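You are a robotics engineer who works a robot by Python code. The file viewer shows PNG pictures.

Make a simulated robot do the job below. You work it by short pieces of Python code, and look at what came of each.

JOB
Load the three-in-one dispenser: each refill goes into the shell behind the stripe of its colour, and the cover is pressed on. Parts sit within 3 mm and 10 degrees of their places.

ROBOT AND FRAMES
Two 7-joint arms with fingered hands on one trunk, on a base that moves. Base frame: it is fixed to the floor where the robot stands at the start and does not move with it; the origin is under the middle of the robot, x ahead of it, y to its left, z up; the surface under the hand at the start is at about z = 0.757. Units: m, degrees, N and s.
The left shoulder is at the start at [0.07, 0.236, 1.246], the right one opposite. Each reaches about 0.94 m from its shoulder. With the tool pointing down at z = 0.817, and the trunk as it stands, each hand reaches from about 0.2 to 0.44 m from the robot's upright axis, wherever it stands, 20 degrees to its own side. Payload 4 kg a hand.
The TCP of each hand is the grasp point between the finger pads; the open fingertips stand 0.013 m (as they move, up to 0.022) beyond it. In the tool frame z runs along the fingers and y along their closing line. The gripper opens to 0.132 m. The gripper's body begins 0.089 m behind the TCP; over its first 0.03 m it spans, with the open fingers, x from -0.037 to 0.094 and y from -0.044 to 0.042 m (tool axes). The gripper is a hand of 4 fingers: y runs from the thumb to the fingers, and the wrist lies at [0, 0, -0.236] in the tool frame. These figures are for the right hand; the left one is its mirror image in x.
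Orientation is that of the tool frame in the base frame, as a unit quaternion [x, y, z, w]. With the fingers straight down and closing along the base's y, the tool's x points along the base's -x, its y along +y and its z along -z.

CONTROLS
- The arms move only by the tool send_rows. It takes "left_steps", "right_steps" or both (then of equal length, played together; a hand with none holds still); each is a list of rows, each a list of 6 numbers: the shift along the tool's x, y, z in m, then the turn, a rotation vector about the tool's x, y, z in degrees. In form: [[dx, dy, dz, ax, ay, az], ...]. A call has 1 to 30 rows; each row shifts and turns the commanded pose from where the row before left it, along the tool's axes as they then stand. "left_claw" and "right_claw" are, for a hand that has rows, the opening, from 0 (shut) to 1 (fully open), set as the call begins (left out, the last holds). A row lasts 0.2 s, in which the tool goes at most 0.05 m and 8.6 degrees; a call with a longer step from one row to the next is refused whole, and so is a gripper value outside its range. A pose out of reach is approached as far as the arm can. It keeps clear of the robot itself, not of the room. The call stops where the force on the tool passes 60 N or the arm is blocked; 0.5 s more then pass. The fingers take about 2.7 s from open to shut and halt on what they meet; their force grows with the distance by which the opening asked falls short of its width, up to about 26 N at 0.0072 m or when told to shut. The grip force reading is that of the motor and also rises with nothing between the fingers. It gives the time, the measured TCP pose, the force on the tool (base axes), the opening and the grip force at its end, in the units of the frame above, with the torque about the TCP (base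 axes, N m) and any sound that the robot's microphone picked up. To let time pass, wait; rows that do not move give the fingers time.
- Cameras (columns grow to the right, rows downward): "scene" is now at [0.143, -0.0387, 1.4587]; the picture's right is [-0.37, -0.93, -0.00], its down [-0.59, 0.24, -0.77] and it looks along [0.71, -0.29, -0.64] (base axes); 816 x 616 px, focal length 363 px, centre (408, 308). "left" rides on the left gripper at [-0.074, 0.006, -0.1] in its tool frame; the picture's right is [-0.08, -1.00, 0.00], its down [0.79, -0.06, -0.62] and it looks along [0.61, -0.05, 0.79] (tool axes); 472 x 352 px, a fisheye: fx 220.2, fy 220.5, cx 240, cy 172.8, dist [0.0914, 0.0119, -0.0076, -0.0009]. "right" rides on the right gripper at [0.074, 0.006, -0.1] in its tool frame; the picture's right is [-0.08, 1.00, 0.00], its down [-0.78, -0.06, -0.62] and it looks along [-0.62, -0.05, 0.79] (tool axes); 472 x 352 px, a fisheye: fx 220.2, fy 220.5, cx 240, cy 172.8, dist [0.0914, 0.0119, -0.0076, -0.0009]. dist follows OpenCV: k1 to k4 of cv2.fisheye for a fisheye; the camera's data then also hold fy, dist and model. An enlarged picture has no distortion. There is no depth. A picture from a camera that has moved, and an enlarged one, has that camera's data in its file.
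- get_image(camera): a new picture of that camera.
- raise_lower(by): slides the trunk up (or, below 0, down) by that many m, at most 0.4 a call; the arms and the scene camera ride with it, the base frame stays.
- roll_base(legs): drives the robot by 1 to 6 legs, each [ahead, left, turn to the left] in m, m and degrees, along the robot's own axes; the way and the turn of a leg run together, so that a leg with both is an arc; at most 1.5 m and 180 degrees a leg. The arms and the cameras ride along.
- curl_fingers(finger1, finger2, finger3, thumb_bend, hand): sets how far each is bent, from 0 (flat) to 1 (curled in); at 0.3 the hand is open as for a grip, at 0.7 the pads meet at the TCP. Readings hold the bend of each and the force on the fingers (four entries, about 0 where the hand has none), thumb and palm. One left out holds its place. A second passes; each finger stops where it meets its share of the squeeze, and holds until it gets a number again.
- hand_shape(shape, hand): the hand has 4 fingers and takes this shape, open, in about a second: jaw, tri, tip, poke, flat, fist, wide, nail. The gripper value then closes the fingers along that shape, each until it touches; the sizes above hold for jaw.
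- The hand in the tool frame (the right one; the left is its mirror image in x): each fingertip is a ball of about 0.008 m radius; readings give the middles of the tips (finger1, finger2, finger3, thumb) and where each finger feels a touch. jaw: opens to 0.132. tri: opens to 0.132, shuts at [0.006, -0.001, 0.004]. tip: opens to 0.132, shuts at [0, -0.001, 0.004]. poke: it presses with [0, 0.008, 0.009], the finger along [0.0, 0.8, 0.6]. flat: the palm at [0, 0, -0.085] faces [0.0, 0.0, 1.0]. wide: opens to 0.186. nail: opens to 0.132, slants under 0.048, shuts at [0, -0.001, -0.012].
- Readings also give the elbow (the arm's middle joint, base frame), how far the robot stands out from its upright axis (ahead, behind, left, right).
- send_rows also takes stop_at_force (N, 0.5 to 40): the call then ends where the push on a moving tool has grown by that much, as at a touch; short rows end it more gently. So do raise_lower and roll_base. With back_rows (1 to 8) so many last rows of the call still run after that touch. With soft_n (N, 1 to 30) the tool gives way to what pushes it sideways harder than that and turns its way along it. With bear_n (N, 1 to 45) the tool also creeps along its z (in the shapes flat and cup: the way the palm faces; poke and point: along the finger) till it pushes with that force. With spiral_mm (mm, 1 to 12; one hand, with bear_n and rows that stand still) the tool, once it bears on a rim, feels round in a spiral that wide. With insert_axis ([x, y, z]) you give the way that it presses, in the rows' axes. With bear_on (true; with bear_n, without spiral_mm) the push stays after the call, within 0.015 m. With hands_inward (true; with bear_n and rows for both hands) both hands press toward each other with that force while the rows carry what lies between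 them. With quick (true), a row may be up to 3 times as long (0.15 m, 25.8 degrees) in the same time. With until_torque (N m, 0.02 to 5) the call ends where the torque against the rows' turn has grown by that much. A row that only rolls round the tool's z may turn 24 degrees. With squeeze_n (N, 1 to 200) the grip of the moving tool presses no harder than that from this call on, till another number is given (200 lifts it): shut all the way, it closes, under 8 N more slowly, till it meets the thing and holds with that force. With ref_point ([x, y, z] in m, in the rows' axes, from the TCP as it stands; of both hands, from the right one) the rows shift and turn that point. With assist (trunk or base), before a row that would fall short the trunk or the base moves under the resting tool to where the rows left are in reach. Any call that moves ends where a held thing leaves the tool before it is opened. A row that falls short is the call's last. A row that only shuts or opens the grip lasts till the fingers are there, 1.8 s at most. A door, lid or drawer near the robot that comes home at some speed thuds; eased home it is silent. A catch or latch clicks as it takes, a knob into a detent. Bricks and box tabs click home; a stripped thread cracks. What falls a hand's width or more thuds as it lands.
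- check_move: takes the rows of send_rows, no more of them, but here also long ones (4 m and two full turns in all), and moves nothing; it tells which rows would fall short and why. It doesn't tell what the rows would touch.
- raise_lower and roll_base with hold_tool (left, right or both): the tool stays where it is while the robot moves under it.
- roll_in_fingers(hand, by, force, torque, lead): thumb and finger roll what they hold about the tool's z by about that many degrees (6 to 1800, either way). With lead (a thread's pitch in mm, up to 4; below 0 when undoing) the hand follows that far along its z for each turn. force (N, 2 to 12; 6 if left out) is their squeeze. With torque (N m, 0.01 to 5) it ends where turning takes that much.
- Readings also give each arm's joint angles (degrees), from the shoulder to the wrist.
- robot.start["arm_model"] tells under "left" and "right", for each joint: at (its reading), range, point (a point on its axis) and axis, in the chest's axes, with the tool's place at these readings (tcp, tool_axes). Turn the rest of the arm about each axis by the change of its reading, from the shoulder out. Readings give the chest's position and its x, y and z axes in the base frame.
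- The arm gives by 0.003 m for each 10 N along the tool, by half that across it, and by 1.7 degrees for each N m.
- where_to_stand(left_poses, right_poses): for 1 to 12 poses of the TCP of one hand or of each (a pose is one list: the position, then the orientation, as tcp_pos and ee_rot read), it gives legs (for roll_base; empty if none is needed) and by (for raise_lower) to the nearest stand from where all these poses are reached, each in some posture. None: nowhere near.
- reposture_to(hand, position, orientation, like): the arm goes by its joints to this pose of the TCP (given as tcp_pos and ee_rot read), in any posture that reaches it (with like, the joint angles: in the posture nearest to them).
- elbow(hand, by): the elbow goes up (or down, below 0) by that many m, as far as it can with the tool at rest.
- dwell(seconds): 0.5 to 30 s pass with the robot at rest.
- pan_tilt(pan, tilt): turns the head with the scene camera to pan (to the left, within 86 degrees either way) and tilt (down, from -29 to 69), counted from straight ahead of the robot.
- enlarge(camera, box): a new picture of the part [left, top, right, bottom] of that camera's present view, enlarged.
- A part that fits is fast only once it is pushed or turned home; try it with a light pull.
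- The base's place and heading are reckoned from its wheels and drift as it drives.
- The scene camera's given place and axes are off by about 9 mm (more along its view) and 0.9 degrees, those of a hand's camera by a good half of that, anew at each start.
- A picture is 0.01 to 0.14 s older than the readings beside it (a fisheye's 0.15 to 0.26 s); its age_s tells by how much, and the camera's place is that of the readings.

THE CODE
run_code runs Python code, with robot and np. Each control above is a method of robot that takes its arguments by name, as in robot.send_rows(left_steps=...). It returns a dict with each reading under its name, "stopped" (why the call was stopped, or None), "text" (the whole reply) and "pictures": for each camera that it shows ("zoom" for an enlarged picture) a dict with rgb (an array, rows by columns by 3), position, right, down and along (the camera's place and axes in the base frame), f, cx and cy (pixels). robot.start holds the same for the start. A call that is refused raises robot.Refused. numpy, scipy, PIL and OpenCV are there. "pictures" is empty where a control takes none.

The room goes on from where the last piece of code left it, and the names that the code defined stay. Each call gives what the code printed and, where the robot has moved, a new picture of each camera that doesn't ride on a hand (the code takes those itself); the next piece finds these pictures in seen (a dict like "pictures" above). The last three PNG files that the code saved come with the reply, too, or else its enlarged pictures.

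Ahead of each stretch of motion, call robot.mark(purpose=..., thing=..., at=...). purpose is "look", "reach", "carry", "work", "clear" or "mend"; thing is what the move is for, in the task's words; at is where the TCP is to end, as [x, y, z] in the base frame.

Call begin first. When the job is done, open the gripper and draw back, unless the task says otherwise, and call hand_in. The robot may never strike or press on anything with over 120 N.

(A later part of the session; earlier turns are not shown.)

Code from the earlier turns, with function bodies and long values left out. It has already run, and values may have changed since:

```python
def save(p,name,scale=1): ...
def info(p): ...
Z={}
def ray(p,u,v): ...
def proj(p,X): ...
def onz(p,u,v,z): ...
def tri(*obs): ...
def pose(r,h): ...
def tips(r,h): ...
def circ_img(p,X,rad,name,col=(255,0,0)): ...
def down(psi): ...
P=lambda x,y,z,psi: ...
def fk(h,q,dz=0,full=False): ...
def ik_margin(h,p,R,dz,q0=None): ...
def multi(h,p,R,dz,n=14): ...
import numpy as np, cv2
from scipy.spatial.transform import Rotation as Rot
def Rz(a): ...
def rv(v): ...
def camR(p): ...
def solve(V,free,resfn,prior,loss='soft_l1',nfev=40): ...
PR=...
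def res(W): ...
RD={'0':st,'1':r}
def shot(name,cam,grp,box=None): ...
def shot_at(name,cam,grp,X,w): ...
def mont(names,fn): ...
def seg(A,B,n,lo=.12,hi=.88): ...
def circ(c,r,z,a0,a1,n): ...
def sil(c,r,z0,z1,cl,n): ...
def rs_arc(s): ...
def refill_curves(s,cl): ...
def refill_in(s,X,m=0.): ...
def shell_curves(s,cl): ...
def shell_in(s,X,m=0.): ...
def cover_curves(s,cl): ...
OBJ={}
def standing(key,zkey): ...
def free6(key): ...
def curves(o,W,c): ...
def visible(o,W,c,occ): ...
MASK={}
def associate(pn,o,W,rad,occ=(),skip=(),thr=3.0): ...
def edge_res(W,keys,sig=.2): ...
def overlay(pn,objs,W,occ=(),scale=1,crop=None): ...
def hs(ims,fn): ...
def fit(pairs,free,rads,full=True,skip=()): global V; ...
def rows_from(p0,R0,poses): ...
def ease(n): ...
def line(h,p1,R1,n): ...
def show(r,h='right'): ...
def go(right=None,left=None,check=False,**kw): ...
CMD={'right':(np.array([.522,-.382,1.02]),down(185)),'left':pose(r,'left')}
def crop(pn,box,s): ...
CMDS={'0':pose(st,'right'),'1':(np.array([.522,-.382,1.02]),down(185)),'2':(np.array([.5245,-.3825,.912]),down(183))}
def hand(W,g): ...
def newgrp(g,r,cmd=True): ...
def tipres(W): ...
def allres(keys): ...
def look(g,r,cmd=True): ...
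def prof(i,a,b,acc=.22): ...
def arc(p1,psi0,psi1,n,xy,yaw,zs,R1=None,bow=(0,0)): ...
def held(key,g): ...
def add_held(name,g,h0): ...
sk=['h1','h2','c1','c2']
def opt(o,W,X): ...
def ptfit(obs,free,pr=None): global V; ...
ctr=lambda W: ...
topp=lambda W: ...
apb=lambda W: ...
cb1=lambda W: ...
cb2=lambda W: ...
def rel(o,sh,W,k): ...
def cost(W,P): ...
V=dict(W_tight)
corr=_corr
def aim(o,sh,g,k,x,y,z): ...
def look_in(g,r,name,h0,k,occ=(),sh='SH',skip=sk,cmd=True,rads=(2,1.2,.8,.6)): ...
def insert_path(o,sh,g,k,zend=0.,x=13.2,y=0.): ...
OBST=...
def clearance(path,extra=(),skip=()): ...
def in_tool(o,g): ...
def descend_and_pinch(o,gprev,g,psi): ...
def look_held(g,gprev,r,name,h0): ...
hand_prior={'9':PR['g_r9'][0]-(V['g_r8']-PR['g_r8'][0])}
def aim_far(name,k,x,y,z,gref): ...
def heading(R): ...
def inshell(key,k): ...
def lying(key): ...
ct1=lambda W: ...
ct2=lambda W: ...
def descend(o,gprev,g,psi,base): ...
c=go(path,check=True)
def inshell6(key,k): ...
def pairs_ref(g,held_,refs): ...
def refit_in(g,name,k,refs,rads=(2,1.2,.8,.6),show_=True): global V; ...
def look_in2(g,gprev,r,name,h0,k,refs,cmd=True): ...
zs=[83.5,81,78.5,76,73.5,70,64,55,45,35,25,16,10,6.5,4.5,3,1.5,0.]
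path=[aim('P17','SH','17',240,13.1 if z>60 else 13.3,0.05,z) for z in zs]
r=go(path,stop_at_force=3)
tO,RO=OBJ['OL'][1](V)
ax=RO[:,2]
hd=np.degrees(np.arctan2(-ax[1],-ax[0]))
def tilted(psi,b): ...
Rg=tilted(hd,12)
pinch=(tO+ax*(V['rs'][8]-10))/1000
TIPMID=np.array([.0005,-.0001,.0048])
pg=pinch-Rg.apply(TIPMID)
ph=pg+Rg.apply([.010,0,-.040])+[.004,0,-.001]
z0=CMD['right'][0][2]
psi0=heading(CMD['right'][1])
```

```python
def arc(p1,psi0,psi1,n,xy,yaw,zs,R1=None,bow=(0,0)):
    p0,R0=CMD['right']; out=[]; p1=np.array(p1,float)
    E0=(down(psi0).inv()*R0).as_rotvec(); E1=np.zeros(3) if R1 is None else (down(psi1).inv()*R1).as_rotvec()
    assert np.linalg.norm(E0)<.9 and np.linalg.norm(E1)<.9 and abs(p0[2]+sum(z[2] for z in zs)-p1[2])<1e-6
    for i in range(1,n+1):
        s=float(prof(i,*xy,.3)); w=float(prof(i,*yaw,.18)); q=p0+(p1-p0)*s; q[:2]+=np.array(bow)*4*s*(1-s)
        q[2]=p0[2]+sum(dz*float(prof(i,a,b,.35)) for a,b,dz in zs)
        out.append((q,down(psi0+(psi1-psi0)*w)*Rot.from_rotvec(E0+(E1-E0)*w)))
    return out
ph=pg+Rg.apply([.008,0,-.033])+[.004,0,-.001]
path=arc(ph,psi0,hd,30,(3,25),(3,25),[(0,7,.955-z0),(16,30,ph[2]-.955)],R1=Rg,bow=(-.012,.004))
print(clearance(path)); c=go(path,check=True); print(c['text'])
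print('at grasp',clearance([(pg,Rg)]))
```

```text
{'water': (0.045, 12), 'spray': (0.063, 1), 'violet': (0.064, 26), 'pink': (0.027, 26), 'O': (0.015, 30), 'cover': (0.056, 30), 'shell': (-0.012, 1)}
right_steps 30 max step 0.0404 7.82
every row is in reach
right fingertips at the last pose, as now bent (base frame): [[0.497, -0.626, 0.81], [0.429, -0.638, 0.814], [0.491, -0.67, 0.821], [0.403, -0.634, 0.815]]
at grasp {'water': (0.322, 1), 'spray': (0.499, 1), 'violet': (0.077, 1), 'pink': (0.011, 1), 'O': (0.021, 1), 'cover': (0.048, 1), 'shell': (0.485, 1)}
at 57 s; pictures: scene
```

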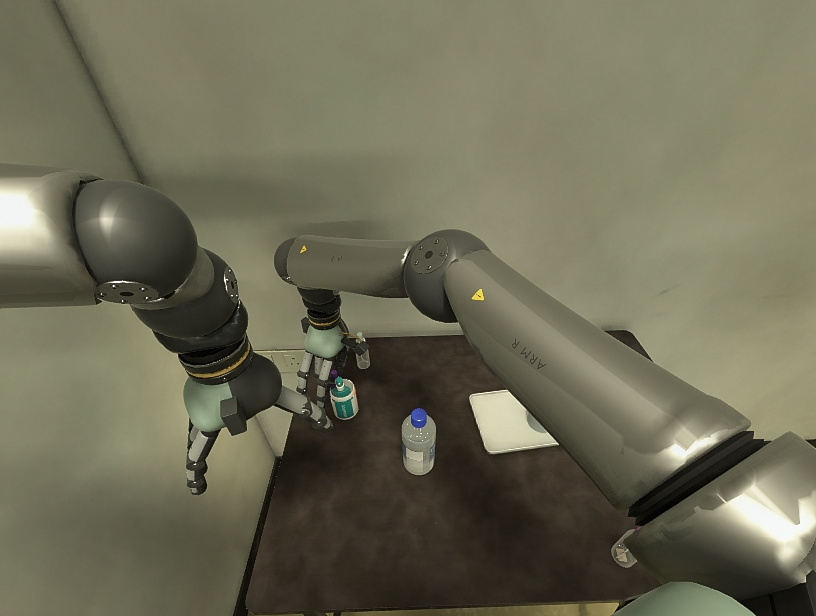

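```python
robot.mark(purpose="clear",thing="purple refill",at=[float(x) for x in CMD['right'][0]])
r=go([CMD['right']],right_claw=0.2); print(r['right_gripper_width'],r['right_finger forces'],r['right_fingertips'])
if r['right_gripper_width']>.02:
    robot.mark(purpose="mend",thing="orange refill",at=[float(x) for x in pg])
    r=go(path); show(r)
    look('19',r); V['g_s19']=V['g_s12'].copy(); base19=PR['g_r19'][0].copy(); V['g_r19'][0]-=3
    shot_at('r19_t','right','19',pinch-ax*.02,170); shot_at('s19_t','scene','19',pinch-ax*.01+[-.01,0,.02],130); shot_at('s19_s','scene','19',[.668,-.08,.83],80)
    save(Z['R19'],'a.png',2)
    hs([overlay('r19_t',['OL'],V,scale=1.3),overlay('s19_t',['OL'],V)],'b.png'); hs([overlay('s19_s',['SH'],V)],'c.png')
```

```text
right_steps 1 max step 0.0 0.0
0.0258 [0.1, 0.1, 0.0, 0.0, 0.0, 0.0] [[0.0235, 0.1005, -0.0101], [-0.0001, 0.0211, 0.0047], [-0.0233, 0.1029, -0.012], [-0.0005, -0.023, 0.0042]]
right_steps 30 max step 0.0404 7.82
t 65.1 stopped None
  right tcp_pos [0.4185, -0.6347, 0.8193]
  right ee_rot [0.755, 0.647, -0.078, 0.068]
  right force [-0.2, -0.1, -0.3]
  right wrist_torque [0.02, 0.0, 0.0]
  right gripper_width 0.0258
  right finger_force 0.1
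  right finger forces [0.0, 0.0, 0.0, 0.0, 0.0, 0.1]
  right fingertips [[0.0235, 0.1031, -0.0122], [-0.0001, 0.0211, 0.0047], [-0.0233, 0.1029, -0.012], [-0.0005, -0.023, 0.0042]]
  right joint angles [103.4, 78.0, -128.3, 85.3, -68.2, -6.8, 106.3]
  right elbow [0.1677, -0.5706, 1.2445]
  chest [0.0044, -0.0026, 1.2424] []
grp 19 pic-cmd [1.  0.  3.1] read-cmd [1.7 0.4 1.5]
at 65 s; pictures: scene, a.png, b.png, c.png
```

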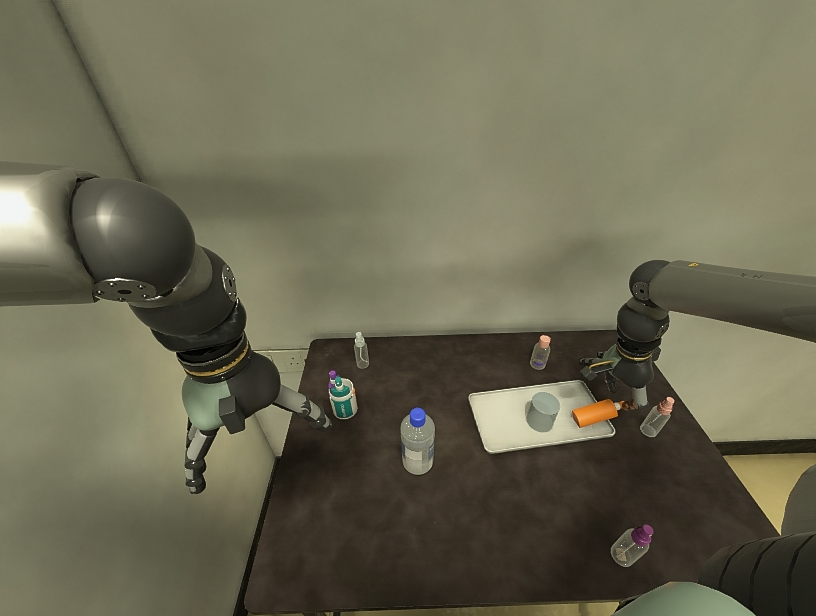

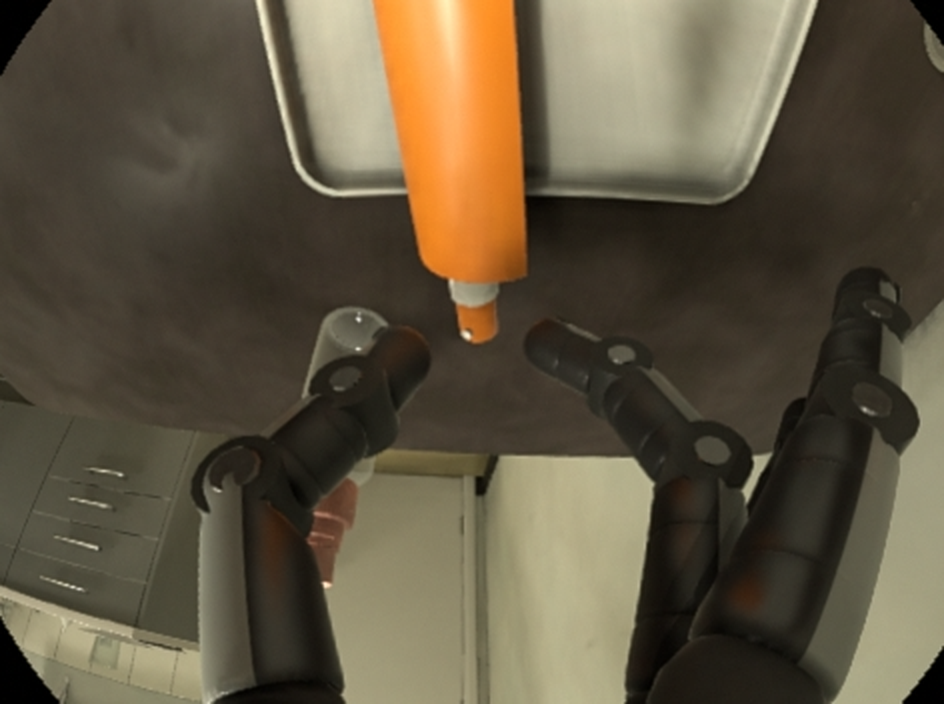

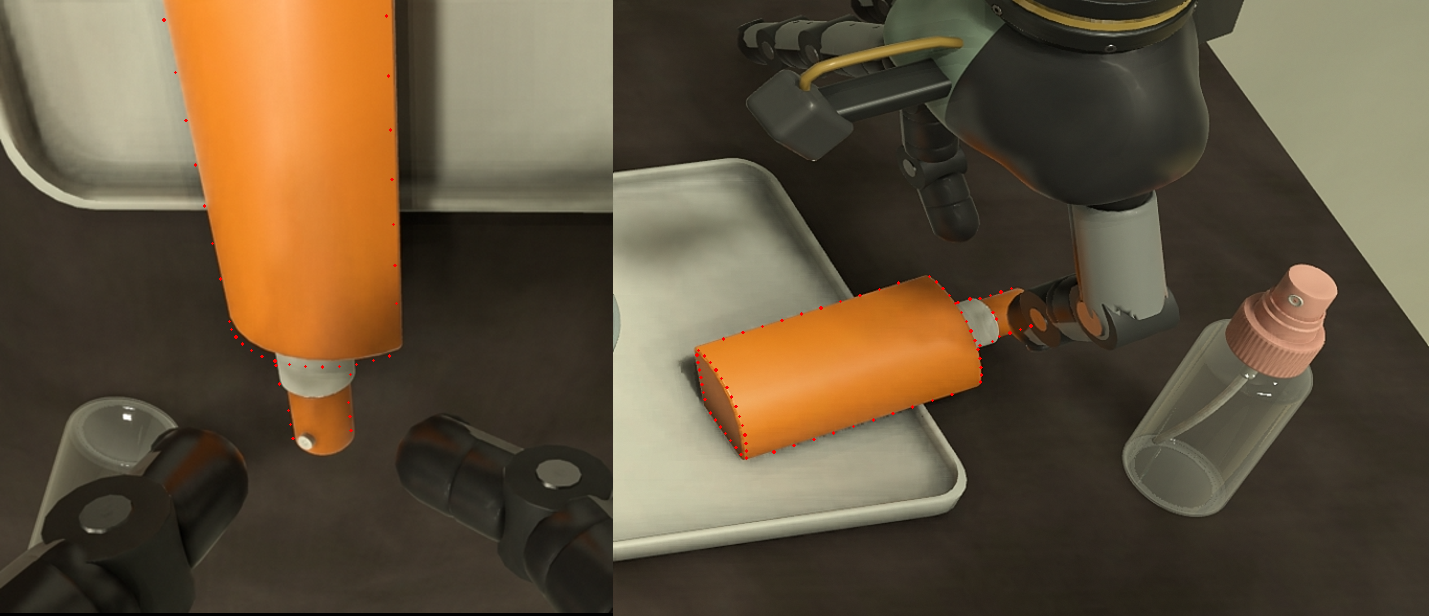

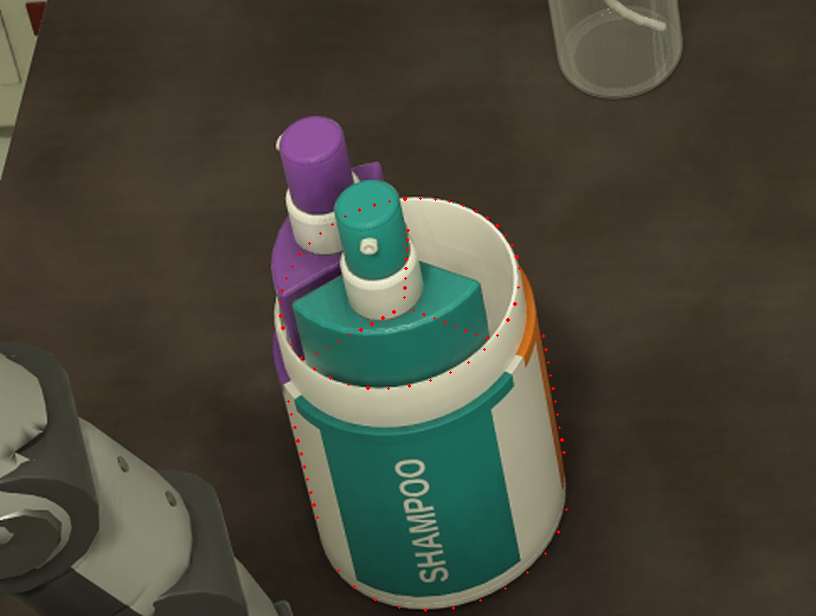

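```python
MASK['s19_t']=[[(392,280),(600,250),(600,360),(392,360)]]
PR['g_r19']=(V['g_r19'].copy(),np.array([3,3,3,.25,.25,.3])); PR['g_s19']=(V['g_s12'].copy(),np.array([1,1,1,.1,.1,.1]))
shot_at('r19_u','right','19',pinch,80); shot_at('s19_u','scene','19',pinch+[0,0,.015],70)
fit([('s19_t','OL',())],['g_s19'],[1.5,.8],False)
fit([('r19_t','OL',()),('r19_u','OL',())],['g_r19'],[3,2,1,.6],False)
p,R=hand(V,'19'); X=p/1000+(np.array(r['right_fingertips'])+[[0,0,0],[-.0003,-.0009,.0004],[0,0,0],[.0011,0,.0002]])@R.T
print('pinch in tool',R.T@(pinch*1000-p),'axis',R.T@ax)
circ_img(dict(corr(Z['s19_u'],V),rgb=overlay('s19_u',['OL'],V)),X[[1,3]],.008,'a.png')
hs([overlay('r19_t',['OL'],V,scale=1.3),overlay('r19_u',['OL'],V,scale=1.3)],'b.png')
```

```text
g_s19 [ 0.32 -2.7  -0.74  0.22  0.24  0.37] [0.84 0.66 0.82 0.05 0.06 0.05]
[(('s19_t', 'OL'), 72, 0.72)]
g_r19 [-4.3  -2.81 -3.67 -0.07  0.24  0.14] [0.48 0.63 0.52 0.23 0.23 0.1 ]
[(('r19_t', 'OL'), 35, 0.37), (('r19_u', 'OL'), 24, 0.51)]
pinch in tool [-5.0028 -1.06   35.9095] axis [-0.9963 -0.0002  0.0856]
a.png 310.4 190.9 41.7
a.png 463.4 374.1 43.5
at 65 s; pictures: a.png, b.png
```

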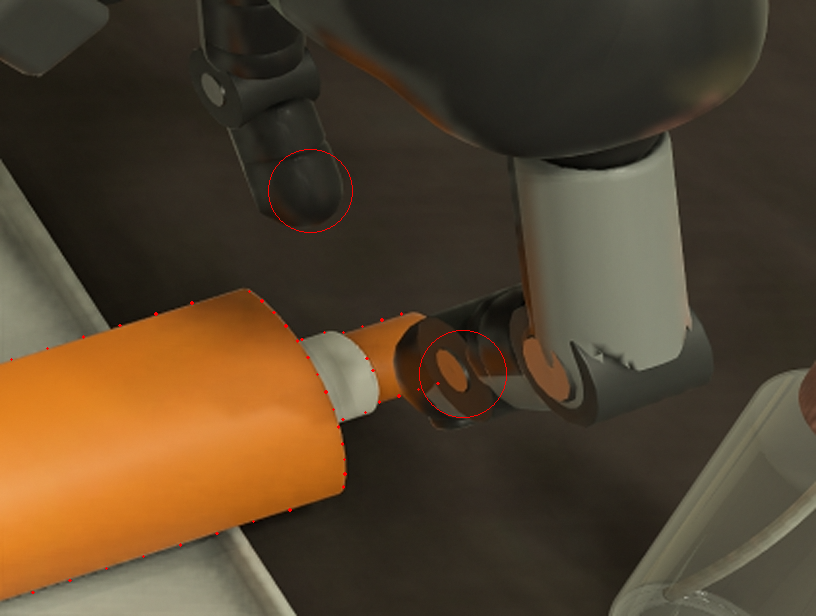

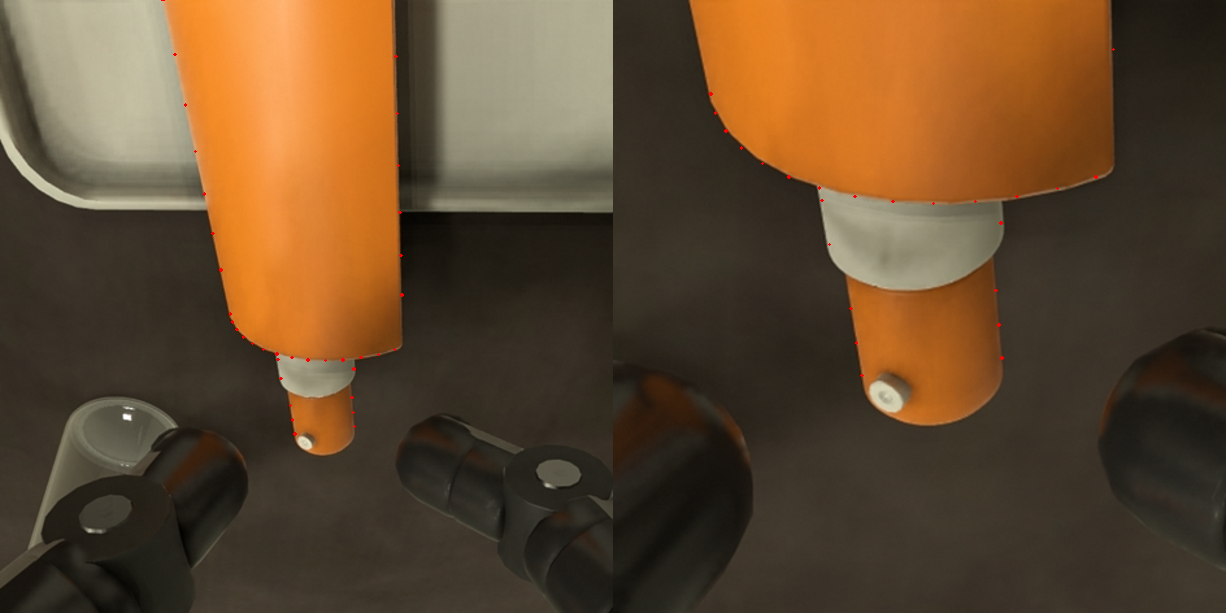

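```python
hs([crop('s19_u',(230,120,370,260),4),crop('s19_u',(380,290,540,450),4)],'a.png')
```

```text
at 65 s; pictures: a.png
```

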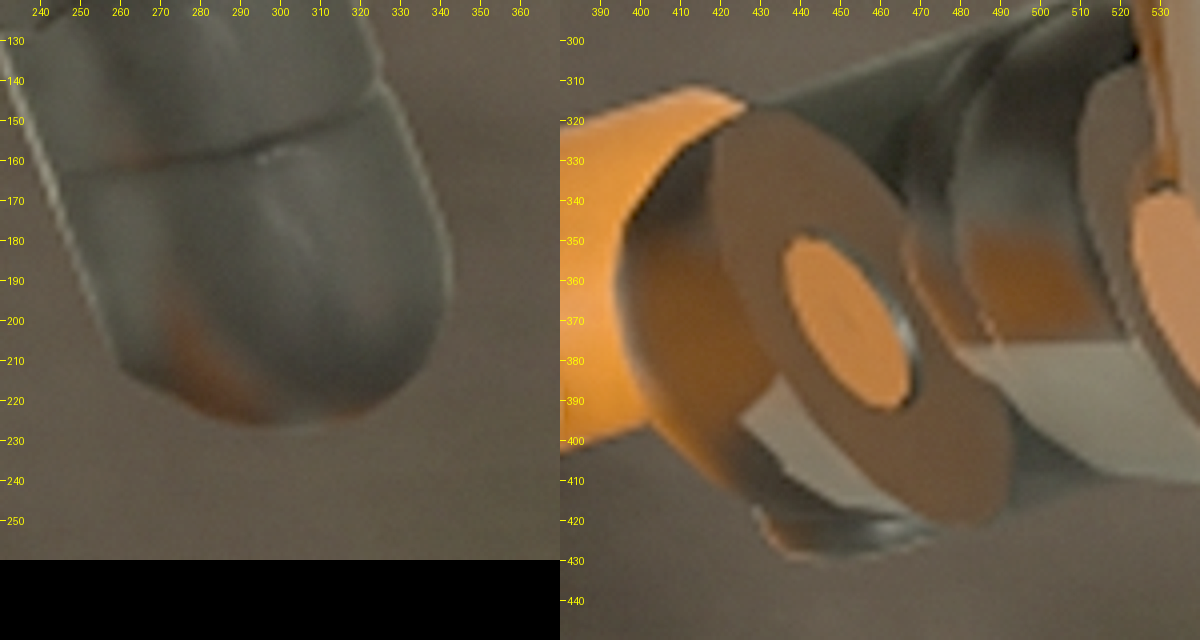

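```python
MASK['s19_u']=[[(385,300),(800,250),(800,450),(385,450)]]
associate('s19_u','OL',V,1.0)
def fit_hand(g,keys,tipobs,fr):
    global V
    tl=np.array(RD[g]['right_fingertips'])*[0,1,1]+[[0,0,0],[-.0001,-.0009,.0004],[0,0,0],[.0012,0,.0002]]
    def tr_(W):
        p,R=hand(W,g); return np.concatenate([(proj(corr(Z[a],W),p/1000+R@tl[i])[0]-[u,w])/s for a,i,u,w,s in tipobs])
    V,sd=solve(V,fr,lambda W:np.r_[edge_res(W,keys,.35),tr_(W)],PR)
    for k in fr: print(k,np.round(V[k],2),np.round(sd[k],2))
    print('tip res',np.round(tr_(V),1),[round(float(np.median(np.abs(edge_res(V,[k])))),2) for k in keys])
PR['OL']=(V['OL'].copy(),np.array([1,1,1.5,.5,.7,2]))
fit_hand('19',[('r19_t','OL'),('r19_u','OL'),('s19_t','OL'),('s19_u','OL'),('r11_o','OL'),('s11_o','OL')],[('s19_u',1,298,184,1.5),('s19_u',3,447,363,2.5)],['g_r19','g_s19','OL','g_r11'])
tO,RO=OBJ['OL'][1](V); ax=RO[:,2]; pinch=(tO+ax*(V['rs'][8]-10.5))/1000
p,R=hand(V,'19'); print('pinch in tool',R.T@(pinch*1000-p),'axis',R.T@ax,'true-cmd',p-CMDS['19'][0]*1000, 'bottom',tO)
```

```text
g_r19 [-4.35  0.21 -0.6  -0.21  0.07  0.01] [0.6  0.79 0.82 0.24 0.24 0.17]
g_s19 [ 0.04 -0.87  0.3   0.23  0.15  0.24] [0.85 0.77 0.85 0.05 0.07 0.07]
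OL [ 408.18 -659.1   785.79  260.87    7.39   28.64] [0.24 0.48 0.55 0.09 0.15 0.36]
g_r11 [-4.49  2.64 -0.86 -0.24  0.01 -0.24] [0.68 0.65 0.69 0.16 0.18 0.13]
tip res [3.5 1.  3.  2.6] [1.03, 0.91, 0.62, 0.58, 0.57, 0.54]
pinch in tool [-6.0969 -1.3939 38.4173] axis [-0.9965 -0.0043  0.0831] true-cmd [-3.4132 -0.0579  2.8834] bottom [ 427.057  -541.6474  770.3727]
at 65 s; pictures: none, as the robot has not moved
```

```python
pc,Rc=CMD['right']; tgt=pc+Rc.apply([-.0070,-.0013,.0340])
r=go(line('right',tgt,Rc,6),stop_at_force=4); show(r)
look('20',r,not r['stopped']); hand_prior['20']=PR['g_r20'][0].copy(); V['g_s20']=V['g_s19'].copy(); PR['g_s20']=PR['g_s19']
V['g_r20']=PR['g_r20'][0]+V['g_r19']-base19; PR['g_r20']=(V['g_r20'].copy(),np.array([2,2,2,.2,.2,.2]))
shot_at('r20_t','right','20',pinch-ax*.02,170); shot_at('r20_u','right','20',pinch,100); shot_at('s20_t','scene','20',pinch-ax*.01+[-.01,0,.02],130); shot_at('s20_u','scene','20',pinch,70)
fit([('r20_t','OL',()),('r20_u','OL',())],['g_r20'],[2,1,.6],False)
p,R=hand(V,'20'); print('pinch in tool',R.T@(pinch*1000-p))
X=p/1000+(np.array(r['right_fingertips'])*[0,1,1]+[[0,0,0],[-.0001,-.0009,.0004],[0,0,0],[.0012,0,.0002]])@R.T
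circ_img(dict(corr(Z['s20_u'],V),rgb=overlay('s20_u',['OL'],V)),X[[1,3]],.008,'a.png')
hs([overlay('r20_t',['OL'],V,scale=1.3),overlay('r20_u',['OL'],V,scale=1.3)],'b.png'); save(Z['s20_t'],'c.png')
```

```text
right_steps 6 max step 0.0072 0.0
t 67.4 stopped None
  right tcp_pos [0.4144, -0.6493, 0.7885]
  right ee_rot [0.755, 0.647, -0.077, 0.068]
  right force [-0.5, 0.2, -0.5]
  right wrist_torque [-0.01, -0.03, 0.04]
  right gripper_width 0.0258
  right finger_force 0.0
  right finger forces [0.0, 0.0, 0.0, 0.1, 0.1, 0.1]
  right fingertips [[0.0235, 0.1031, -0.0122], [-0.0001, 0.0211, 0.0047], [-0.0233, 0.1029, -0.012], [-0.0005, -0.023, 0.0042]]
  right joint angles [96.8, 77.2, -126.1, 81.3, -63.6, -5.9, 104.0]
  right elbow [0.1713, -0.5705, 1.2334]
  chest [0.003, -0.0022, 1.2397] []
grp 20 pic-cmd [ 1.1 -1.9  3. ] read-cmd [ 1.  -0.7  2.5]
g_r20 [-4.42  0.62 -2.31 -0.3   0.1  -0.15] [0.3  0.44 0.36 0.19 0.19 0.1 ]
[(('r20_t', 'OL'), 33, 0.36), (('r20_u', 'OL'), 25, 0.55)]
pinch in tool [ 2.0467 -0.0388  2.4174]
a.png 348.1 227.8 40.8
a.png 496.5 411.1 42.5
at 67 s; pictures: scene, a.png, b.png, c.png
```

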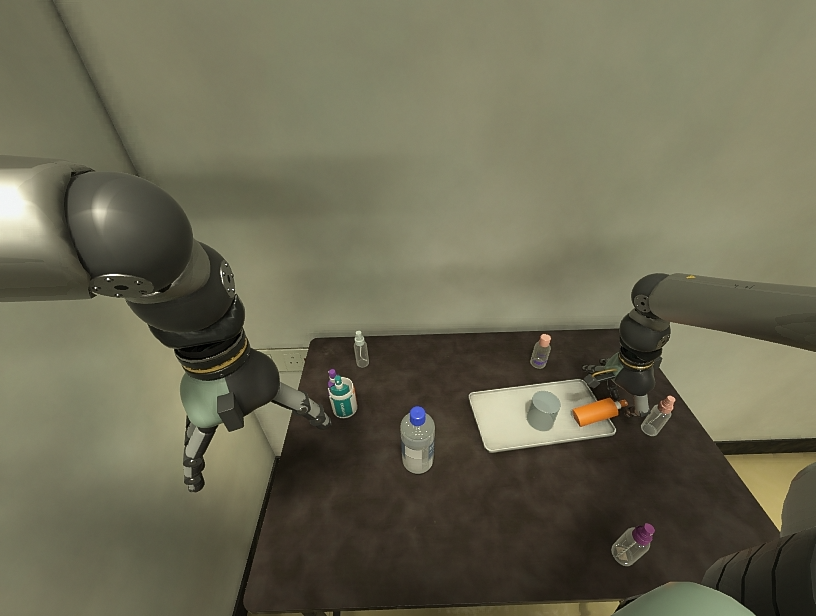

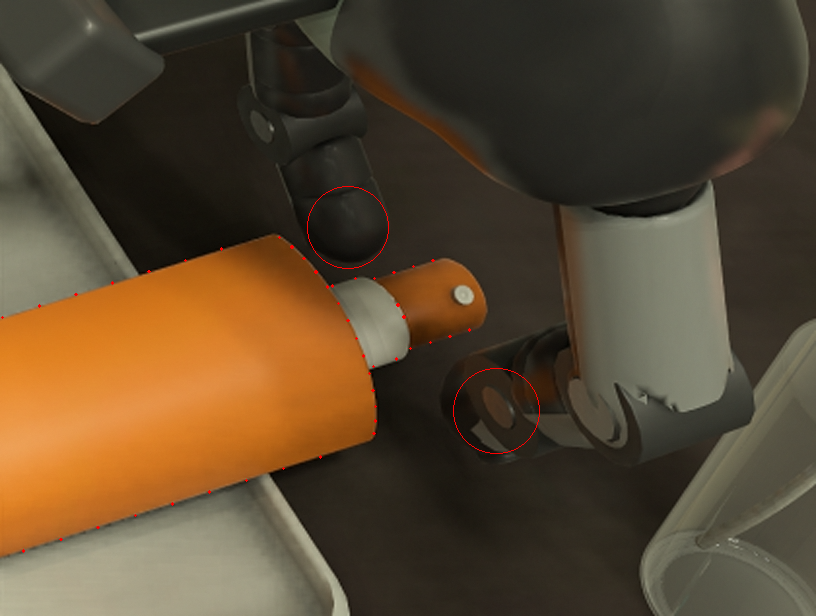

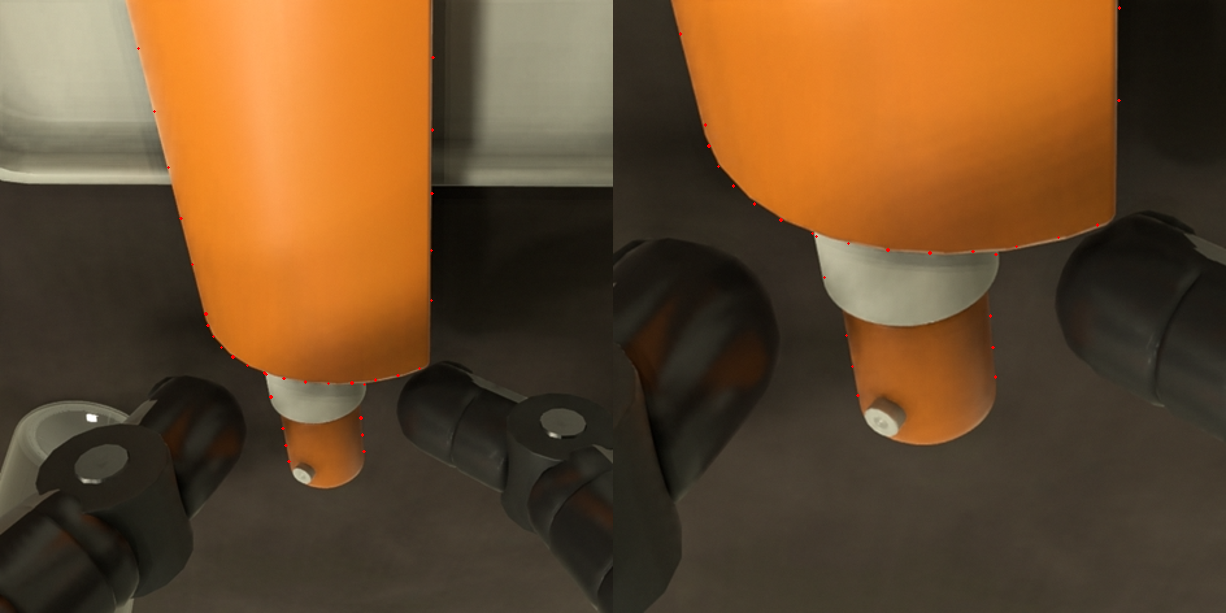

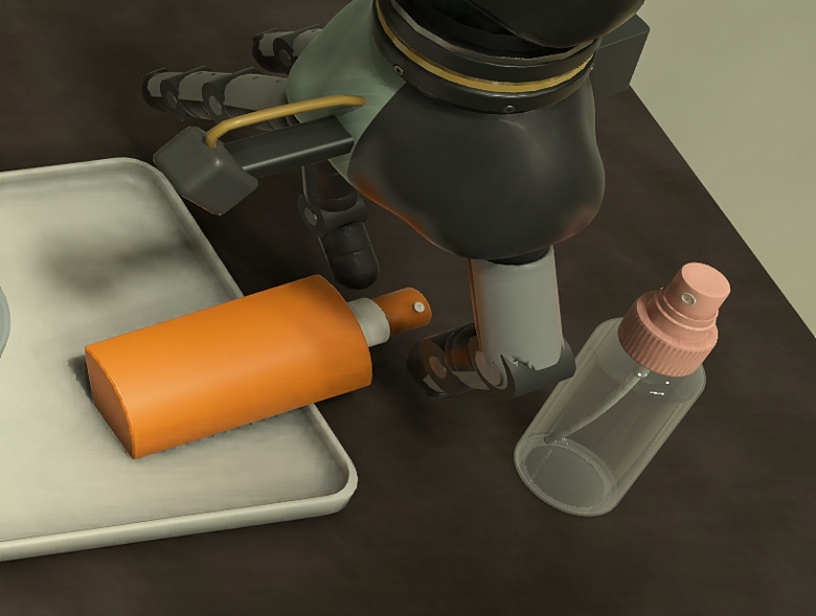

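```python
fit([('s20_t','OL',()),('s20_u','OL',())],['g_s20'],[1.2,.7],False)
fit_hand('20',[('r20_t','OL'),('r20_u','OL'),('s20_t','OL'),('s20_u','OL')],[('s20_u',1,343,222,1.5),('s20_u',3,494,402,2.5)],['g_r20','g_s20'])
p,R=hand(V,'20'); pit=R.T@(pinch*1000-p); print('pinch in tool',pit)
if abs(pit[2]-4.6)<1.8 and abs(pit[1])<1.5:
    r=go([CMD['right']],right_claw=0.0,squeeze_n=2.0); show(r)
    look('21',r); V['g_s21']=V['g_s20'].copy(); V['g_r21']=PR['g_r21'][0]+V['g_r20']-hand_prior['20']
    shot_at('r21_u','right','21',pinch,100); shot_at('s21_u','scene','21',pinch,70)
    hs([overlay('r21_u',['OL'],V,scale=1.3),overlay('s21_u',['OL'],V)],'a.png')
```

```text
g_s20 [ 0.39 -1.5   1.06  0.26  0.26  0.33] [0.83 0.62 0.76 0.05 0.06 0.04]
[(('s20_t', 'OL'), 76, 0.59), (('s20_u', 'OL'), 43, 0.37)]
g_r20 [-4.59  1.73 -1.38 -0.32 -0.05  0.03] [0.34 0.46 0.38 0.19 0.19 0.14]
g_s20 [ 0.14 -0.71  0.39  0.22  0.19  0.27] [0.84 0.71 0.82 0.05 0.06 0.05]
tip res [ 1.3  2.1 -0.2  2.7] [0.66, 0.64, 0.61, 0.48]
pinch in tool [ 1.2005 -0.219   3.5267]
right_steps 1 max step 0.0 0.0
t 68.7 stopped None
  right tcp_pos [0.4144, -0.6492, 0.7883]
  right ee_rot [0.755, 0.647, -0.078, 0.068]
  right force [-0.2, 0.0, -0.5]
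  right wrist_torque [0.01, -0.04, 0.01]
  right gripper_width 0.0102
  right finger_force 2.0
  right finger forces [0.0, 1.8, 0.0, 0.0, 1.8, 0.0]
  right fingertips [[0.0236, 0.0999, -0.0101], [0.0001, 0.0137, 0.0057], [-0.022, 0.0979, -0.0082], [0.0002, -0.0151, 0.0041]]
  right joint angles [96.7, 77.1, -126.1, 81.3, -63.6, -5.9, 104.0]
  right elbow [0.1713, -0.5705, 1.2334]
  chest [0.0029, -0.0022, 1.2398] ['left_mean force: [-0.02, 0.11, -0.23]', 'right_mean force: [0.02, -0.27, 0.07]']
grp 21 pic-cmd [ 1.  -1.8  2.8] read-cmd [ 1.  -0.6  2.3]
at 69 s; pictures: scene, a.png
```

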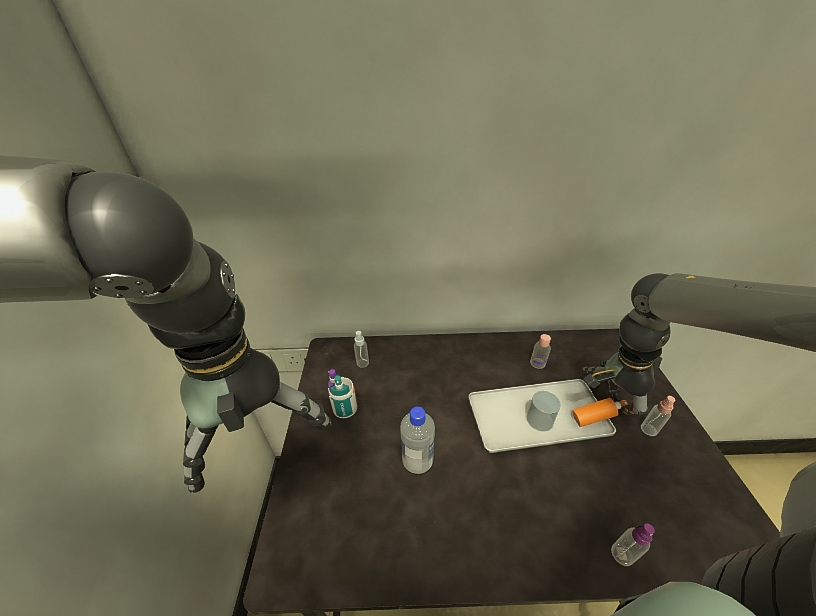

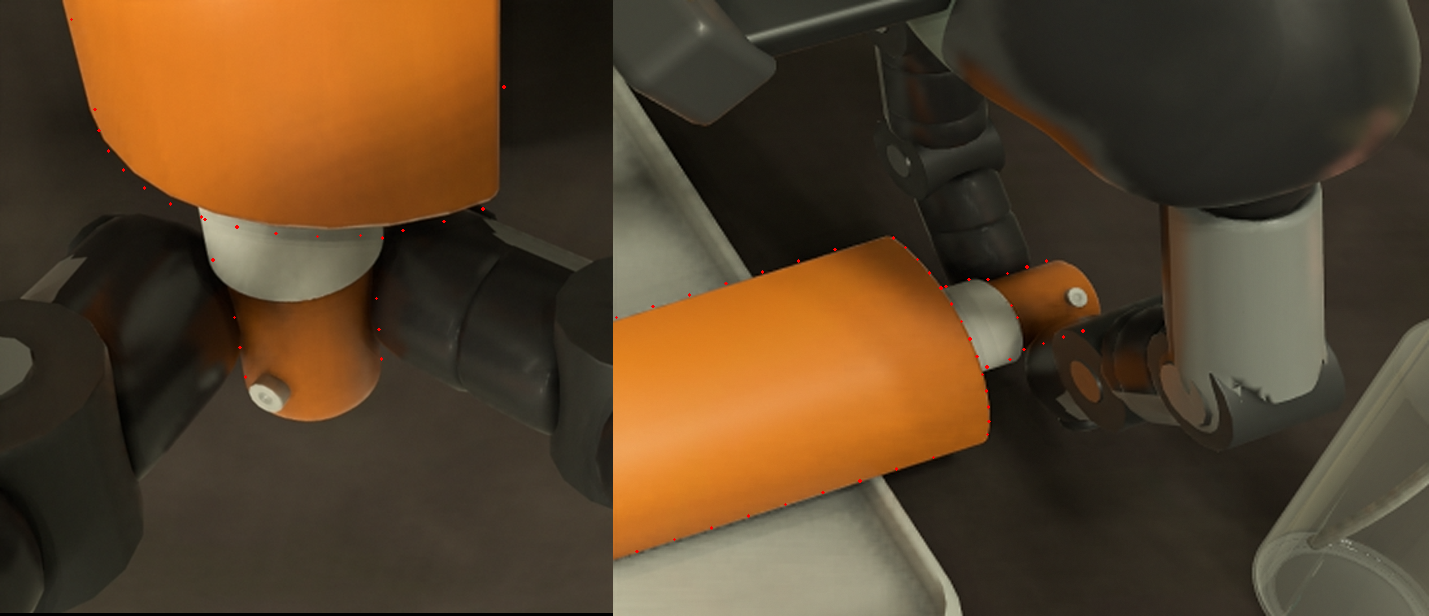

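```python
up=np.array([0,0,1.])-ax*ax[2]; up/=np.linalg.norm(up); edge=tO-up*10.4; lat=np.cross(ax,up); th0=np.degrees(np.arcsin(ax[2]))
p21,R21=hand(V,'21'); pm=p21+R21@np.array([.5,-.1,4.9]); print('edge',edge,'lat',lat,th0, (pm-edge)@ax,(pm-edge)@up)
pc0,Rc0=CMD['right']; pm_c=pc0+Rc0.apply([.0005,-.0001,.0049])
def pivot(th,beta=0,dz=0):
    q=edge+Rot.from_rotvec(lat*np.radians(th-th0)).apply(pm-edge)
    Rn=Rot.from_rotvec(lat*np.radians(beta))*Rc0
    return pm_c+(q-pm)/1000+[0,0,dz]-Rn.apply([.0005,-.0001,.0049]),Rn
print(pivot(30)[0],pivot(90)[0],pivot(90,20)[1].apply([0,0,1]))
path=[pivot(th0+(30-th0)*s) for s in ease(7)]
r=go(path); show(r)
def look_piv(g,gprev,r,th):
    look(g,r,not r['stopped']); hand_prior[g]=PR['g_r'+g][0].copy(); V['g_s'+g]=V['g_s20'].copy(); V['g_r'+g]=PR['g_r'+g][0]+V['g_r20']-hand_prior['20']
    D=Rot.from_rotvec(lat*np.radians(th-th0)); top=edge+D.apply(tO+ax*V['rs'][8]-edge); nm='OL'+g
    V[nm]=np.r_[top,V['OL'][3],th,V['OL'][5]]; OBJ[nm]=('refill',lying(nm)); X=opt(nm,V,[0,0,70])
    shot_at('r%s_t'%g,'right',g,opt(nm,V,[0,0,90]),190); shot_at('s%s_t'%g,'scene',g,X,130)
    hs([overlay('r%s_t'%g,[nm],V,scale=1.3),overlay('s%s_t'%g,[nm],V)],'a.png')
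look_piv('22','21',r,30)
```

```text
edge [ 426.8448 -542.9675  760.059 ] lat [-0.9873  0.1587  0.    ] 7.386679853621728 110.18515972672682 8.96948150010279
[ 0.4161 -0.6317  0.8258] [ 0.432  -0.533   0.8732] [-0.0827 -0.5234 -0.848 ]
right_steps 7 max step 0.0079 0.0
t 70.6 stopped None
  right tcp_pos [0.4156, -0.6313, 0.8278]
  right ee_rot [0.755, 0.647, -0.078, 0.068]
  right force [0.7, 0.1, 0.5]
  right wrist_torque [0.0, 0.01, 0.0]
  right gripper_width 0.0102
  right finger_force 2.5
  right finger forces [0.0, 1.8, 0.0, 0.0, 1.8, 0.0]
  right fingertips [[0.023, 0.0946, -0.0059], [0.0001, 0.0137, 0.0057], [-0.0229, 0.0951, -0.0067], [0.0002, -0.0151, 0.0041]]
  right joint angles [100.9, 79.8, -121.3, 86.8, -72.6, -8.5, 106.0]
  right elbow [0.1582, -0.5739, 1.238]
  chest [0.0026, -0.0025, 1.2354] []
grp 22 pic-cmd [ 1.1 -0.   3.1] read-cmd [-0.5  0.4  2. ]
at 71 s; pictures: scene, a.png
```

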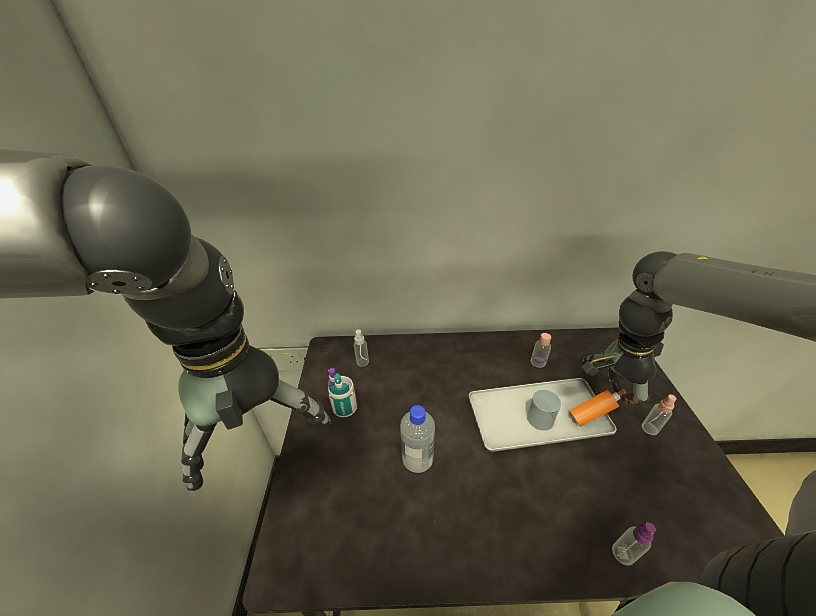

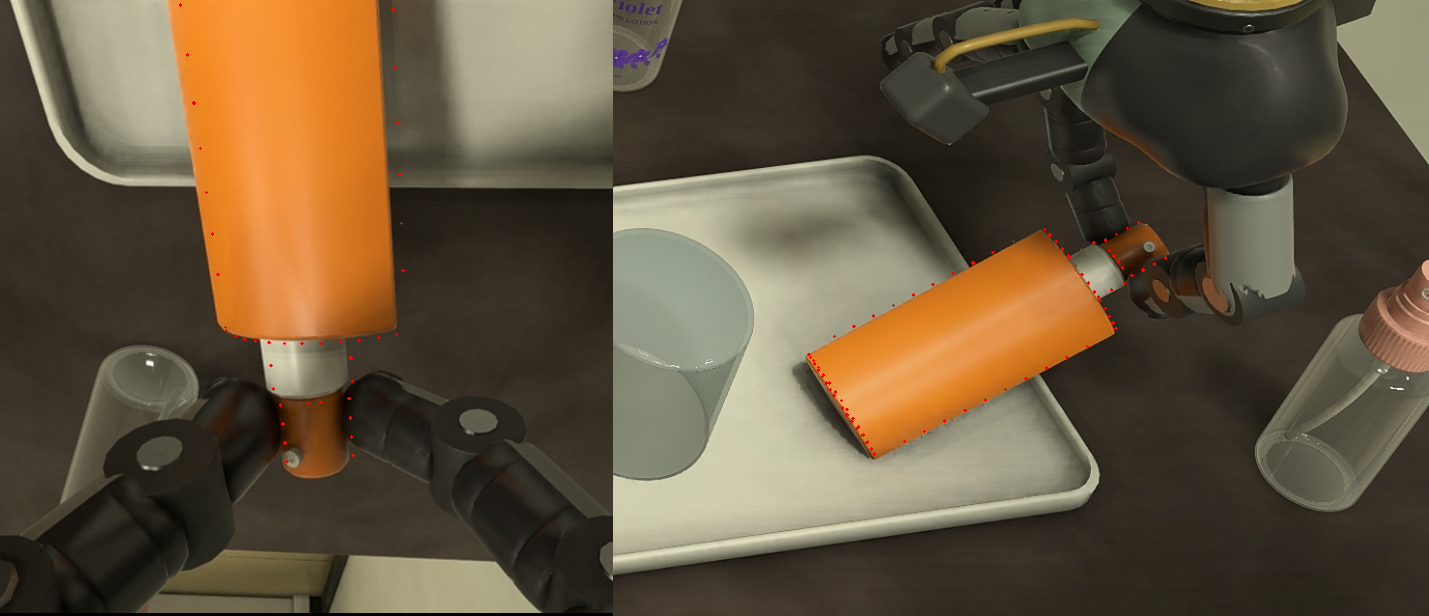

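```python
path=[pivot(30+40*s,dz=-.001*s) for s in ease(10)]
r=go(path); show(r)
look_piv('23','22',r,70)
fit([('r23_t','OL23',()),('s23_t','OL23',())],['OL23'],[3,2,1,.7],False,skip=sk)
t,R=OBJ['OL23'][1](V); print('bottom',t,'lowest',min((t+R@np.array(q))[2] for q in [[-12.1,0,0],[0,20,0],[0,-20,0]]))
hs([overlay('r23_t',['OL23'],V,scale=1.3),overlay('s23_t',['OL23'],V)],'b.png')
```

```text
right_steps 10 max step 0.0097 0.0
t 73.1 stopped None
  right tcp_pos [0.4271, -0.5707, 0.8689]
  right ee_rot [0.755, 0.647, -0.078, 0.068]
  right force [-1.0, 0.7, 0.8]
  right wrist_torque [0.01, -0.01, 0.0]
  right gripper_width 0.0102
  right finger_force 1.8
  right finger forces [0.1, 1.8, 0.0, 0.1, 1.8, 0.0]
  right fingertips [[0.023, 0.0946, -0.0059], [0.0001, 0.0137, 0.0057], [-0.0229, 0.0951, -0.0067], [0.0002, -0.0151, 0.0041]]
  right joint angles [103.8, 78.4, -116.6, 96.8, -81.9, -9.6, 117.1]
  right elbow [0.1684, -0.5685, 1.2456]
  chest [0.0024, -0.0024, 1.2354] []
grp 23 pic-cmd [ 0.9 -1.3  1.4] read-cmd [1.2 0.1 0.3]
OL23 [ 422.12 -574.46  875.19  265.06   63.08   29.97] [0.08 0.13 0.12 0.16 0.11 0.33]
[(('r23_t', 'OL23'), 66, 0.96), (('s23_t', 'OL23'), 82, 0.86)]
bottom [ 426.7915 -520.3533  768.2385] lowest 763.4929259250464
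at 73 s; pictures: scene, a.png, b.png
```

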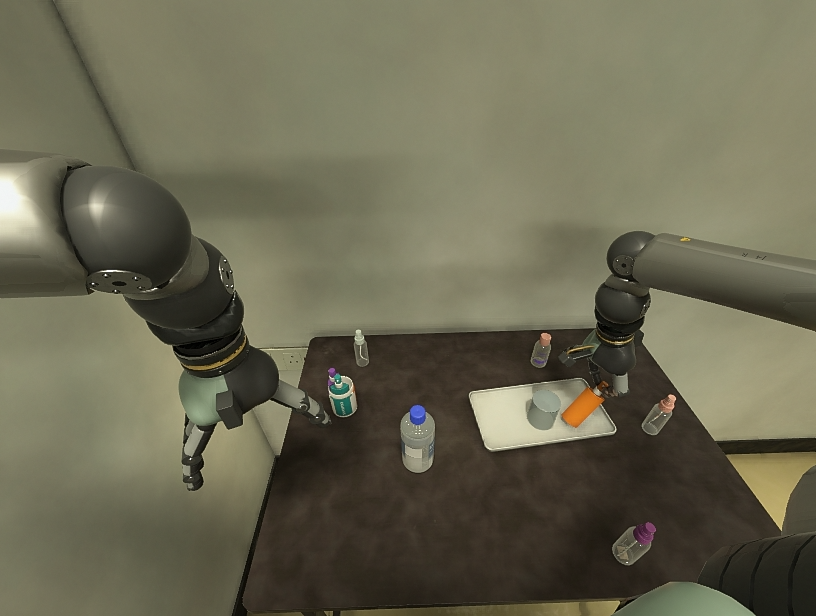

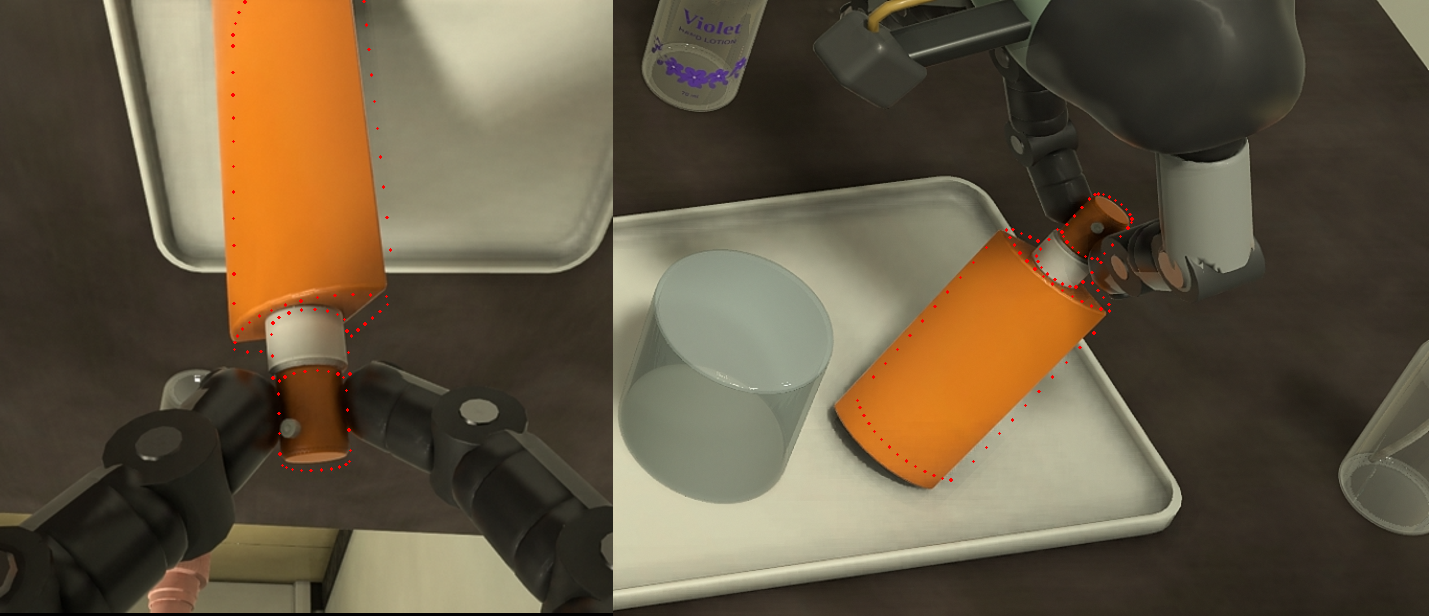

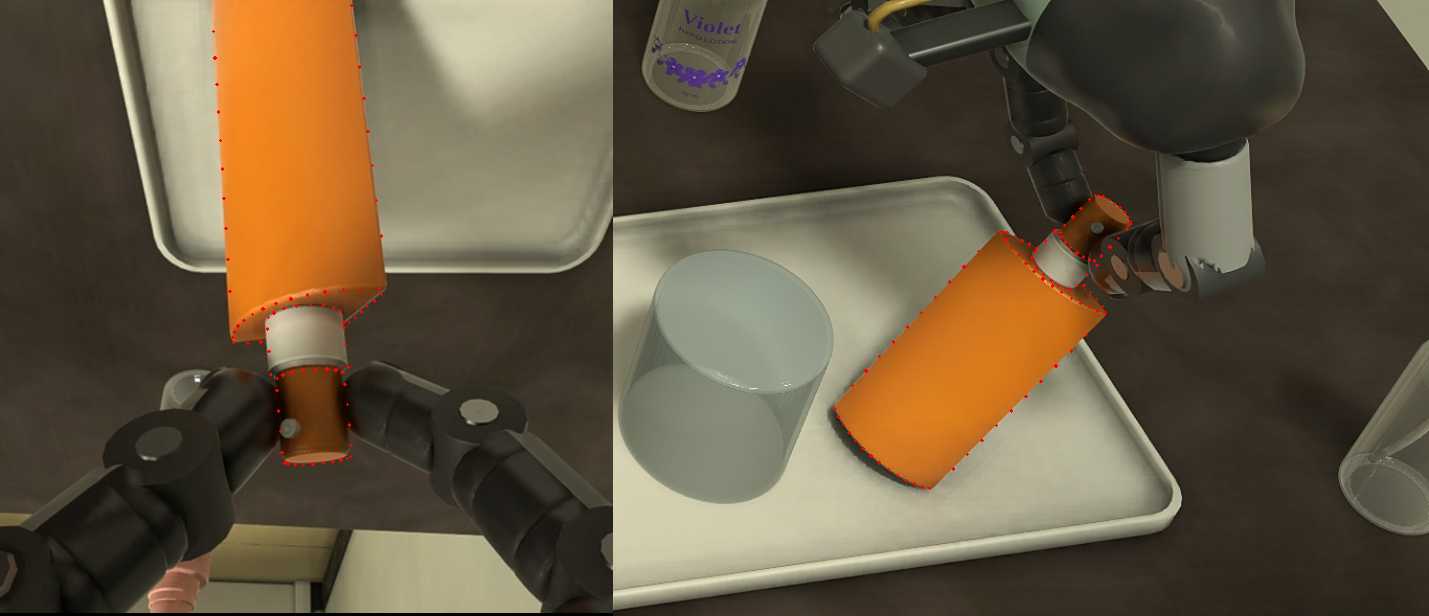

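```python
t,R=OBJ['OL23'][1](V); a=R[:,2]; w=np.cross(a,[0,0,1]); w=w/np.linalg.norm(w)*np.arccos(a[2])
p23,R23=hand(V,'23'); TM_=np.array([.5,-.1,4.9]); pm=p23+R23@TM_; print('pinch',pm,'in refill',R.T@(pm-t))
pc0,Rc0=CMD['right']; pm_c=pc0+Rc0.apply(TM_/1000)
bot=pm+Rot.from_rotvec(w).apply(t-pm); dz=(763.0-bot[2])/1000; print('bottom after turn',bot,dz)
path=[]
for s in ease(7):
    Rn=Rot.from_rotvec(w*s)*Rc0; path.append((pm_c+[0.002*s,0.004*s,dz*min(1,1.8*s)]-Rn.apply(TM_/1000),Rn))
c=go(path,check=True); print(c['text'])
```

```text
pinch [ 422.3179 -571.5116  864.5339] in refill [ -1.8732   1.1414 109.1108]
bottom after turn [ 422.5595 -569.3313  755.423 ] 0.007576975162716849
right_steps 7 max step 0.0025 4.88
every row is in reach
right fingertips at the last pose, as now bent (base frame): [[0.526, -0.557, 0.871], [0.441, -0.57, 0.873], [0.519, -0.593, 0.899], [0.413, -0.565, 0.873]]
at 73 s; pictures: scene
```

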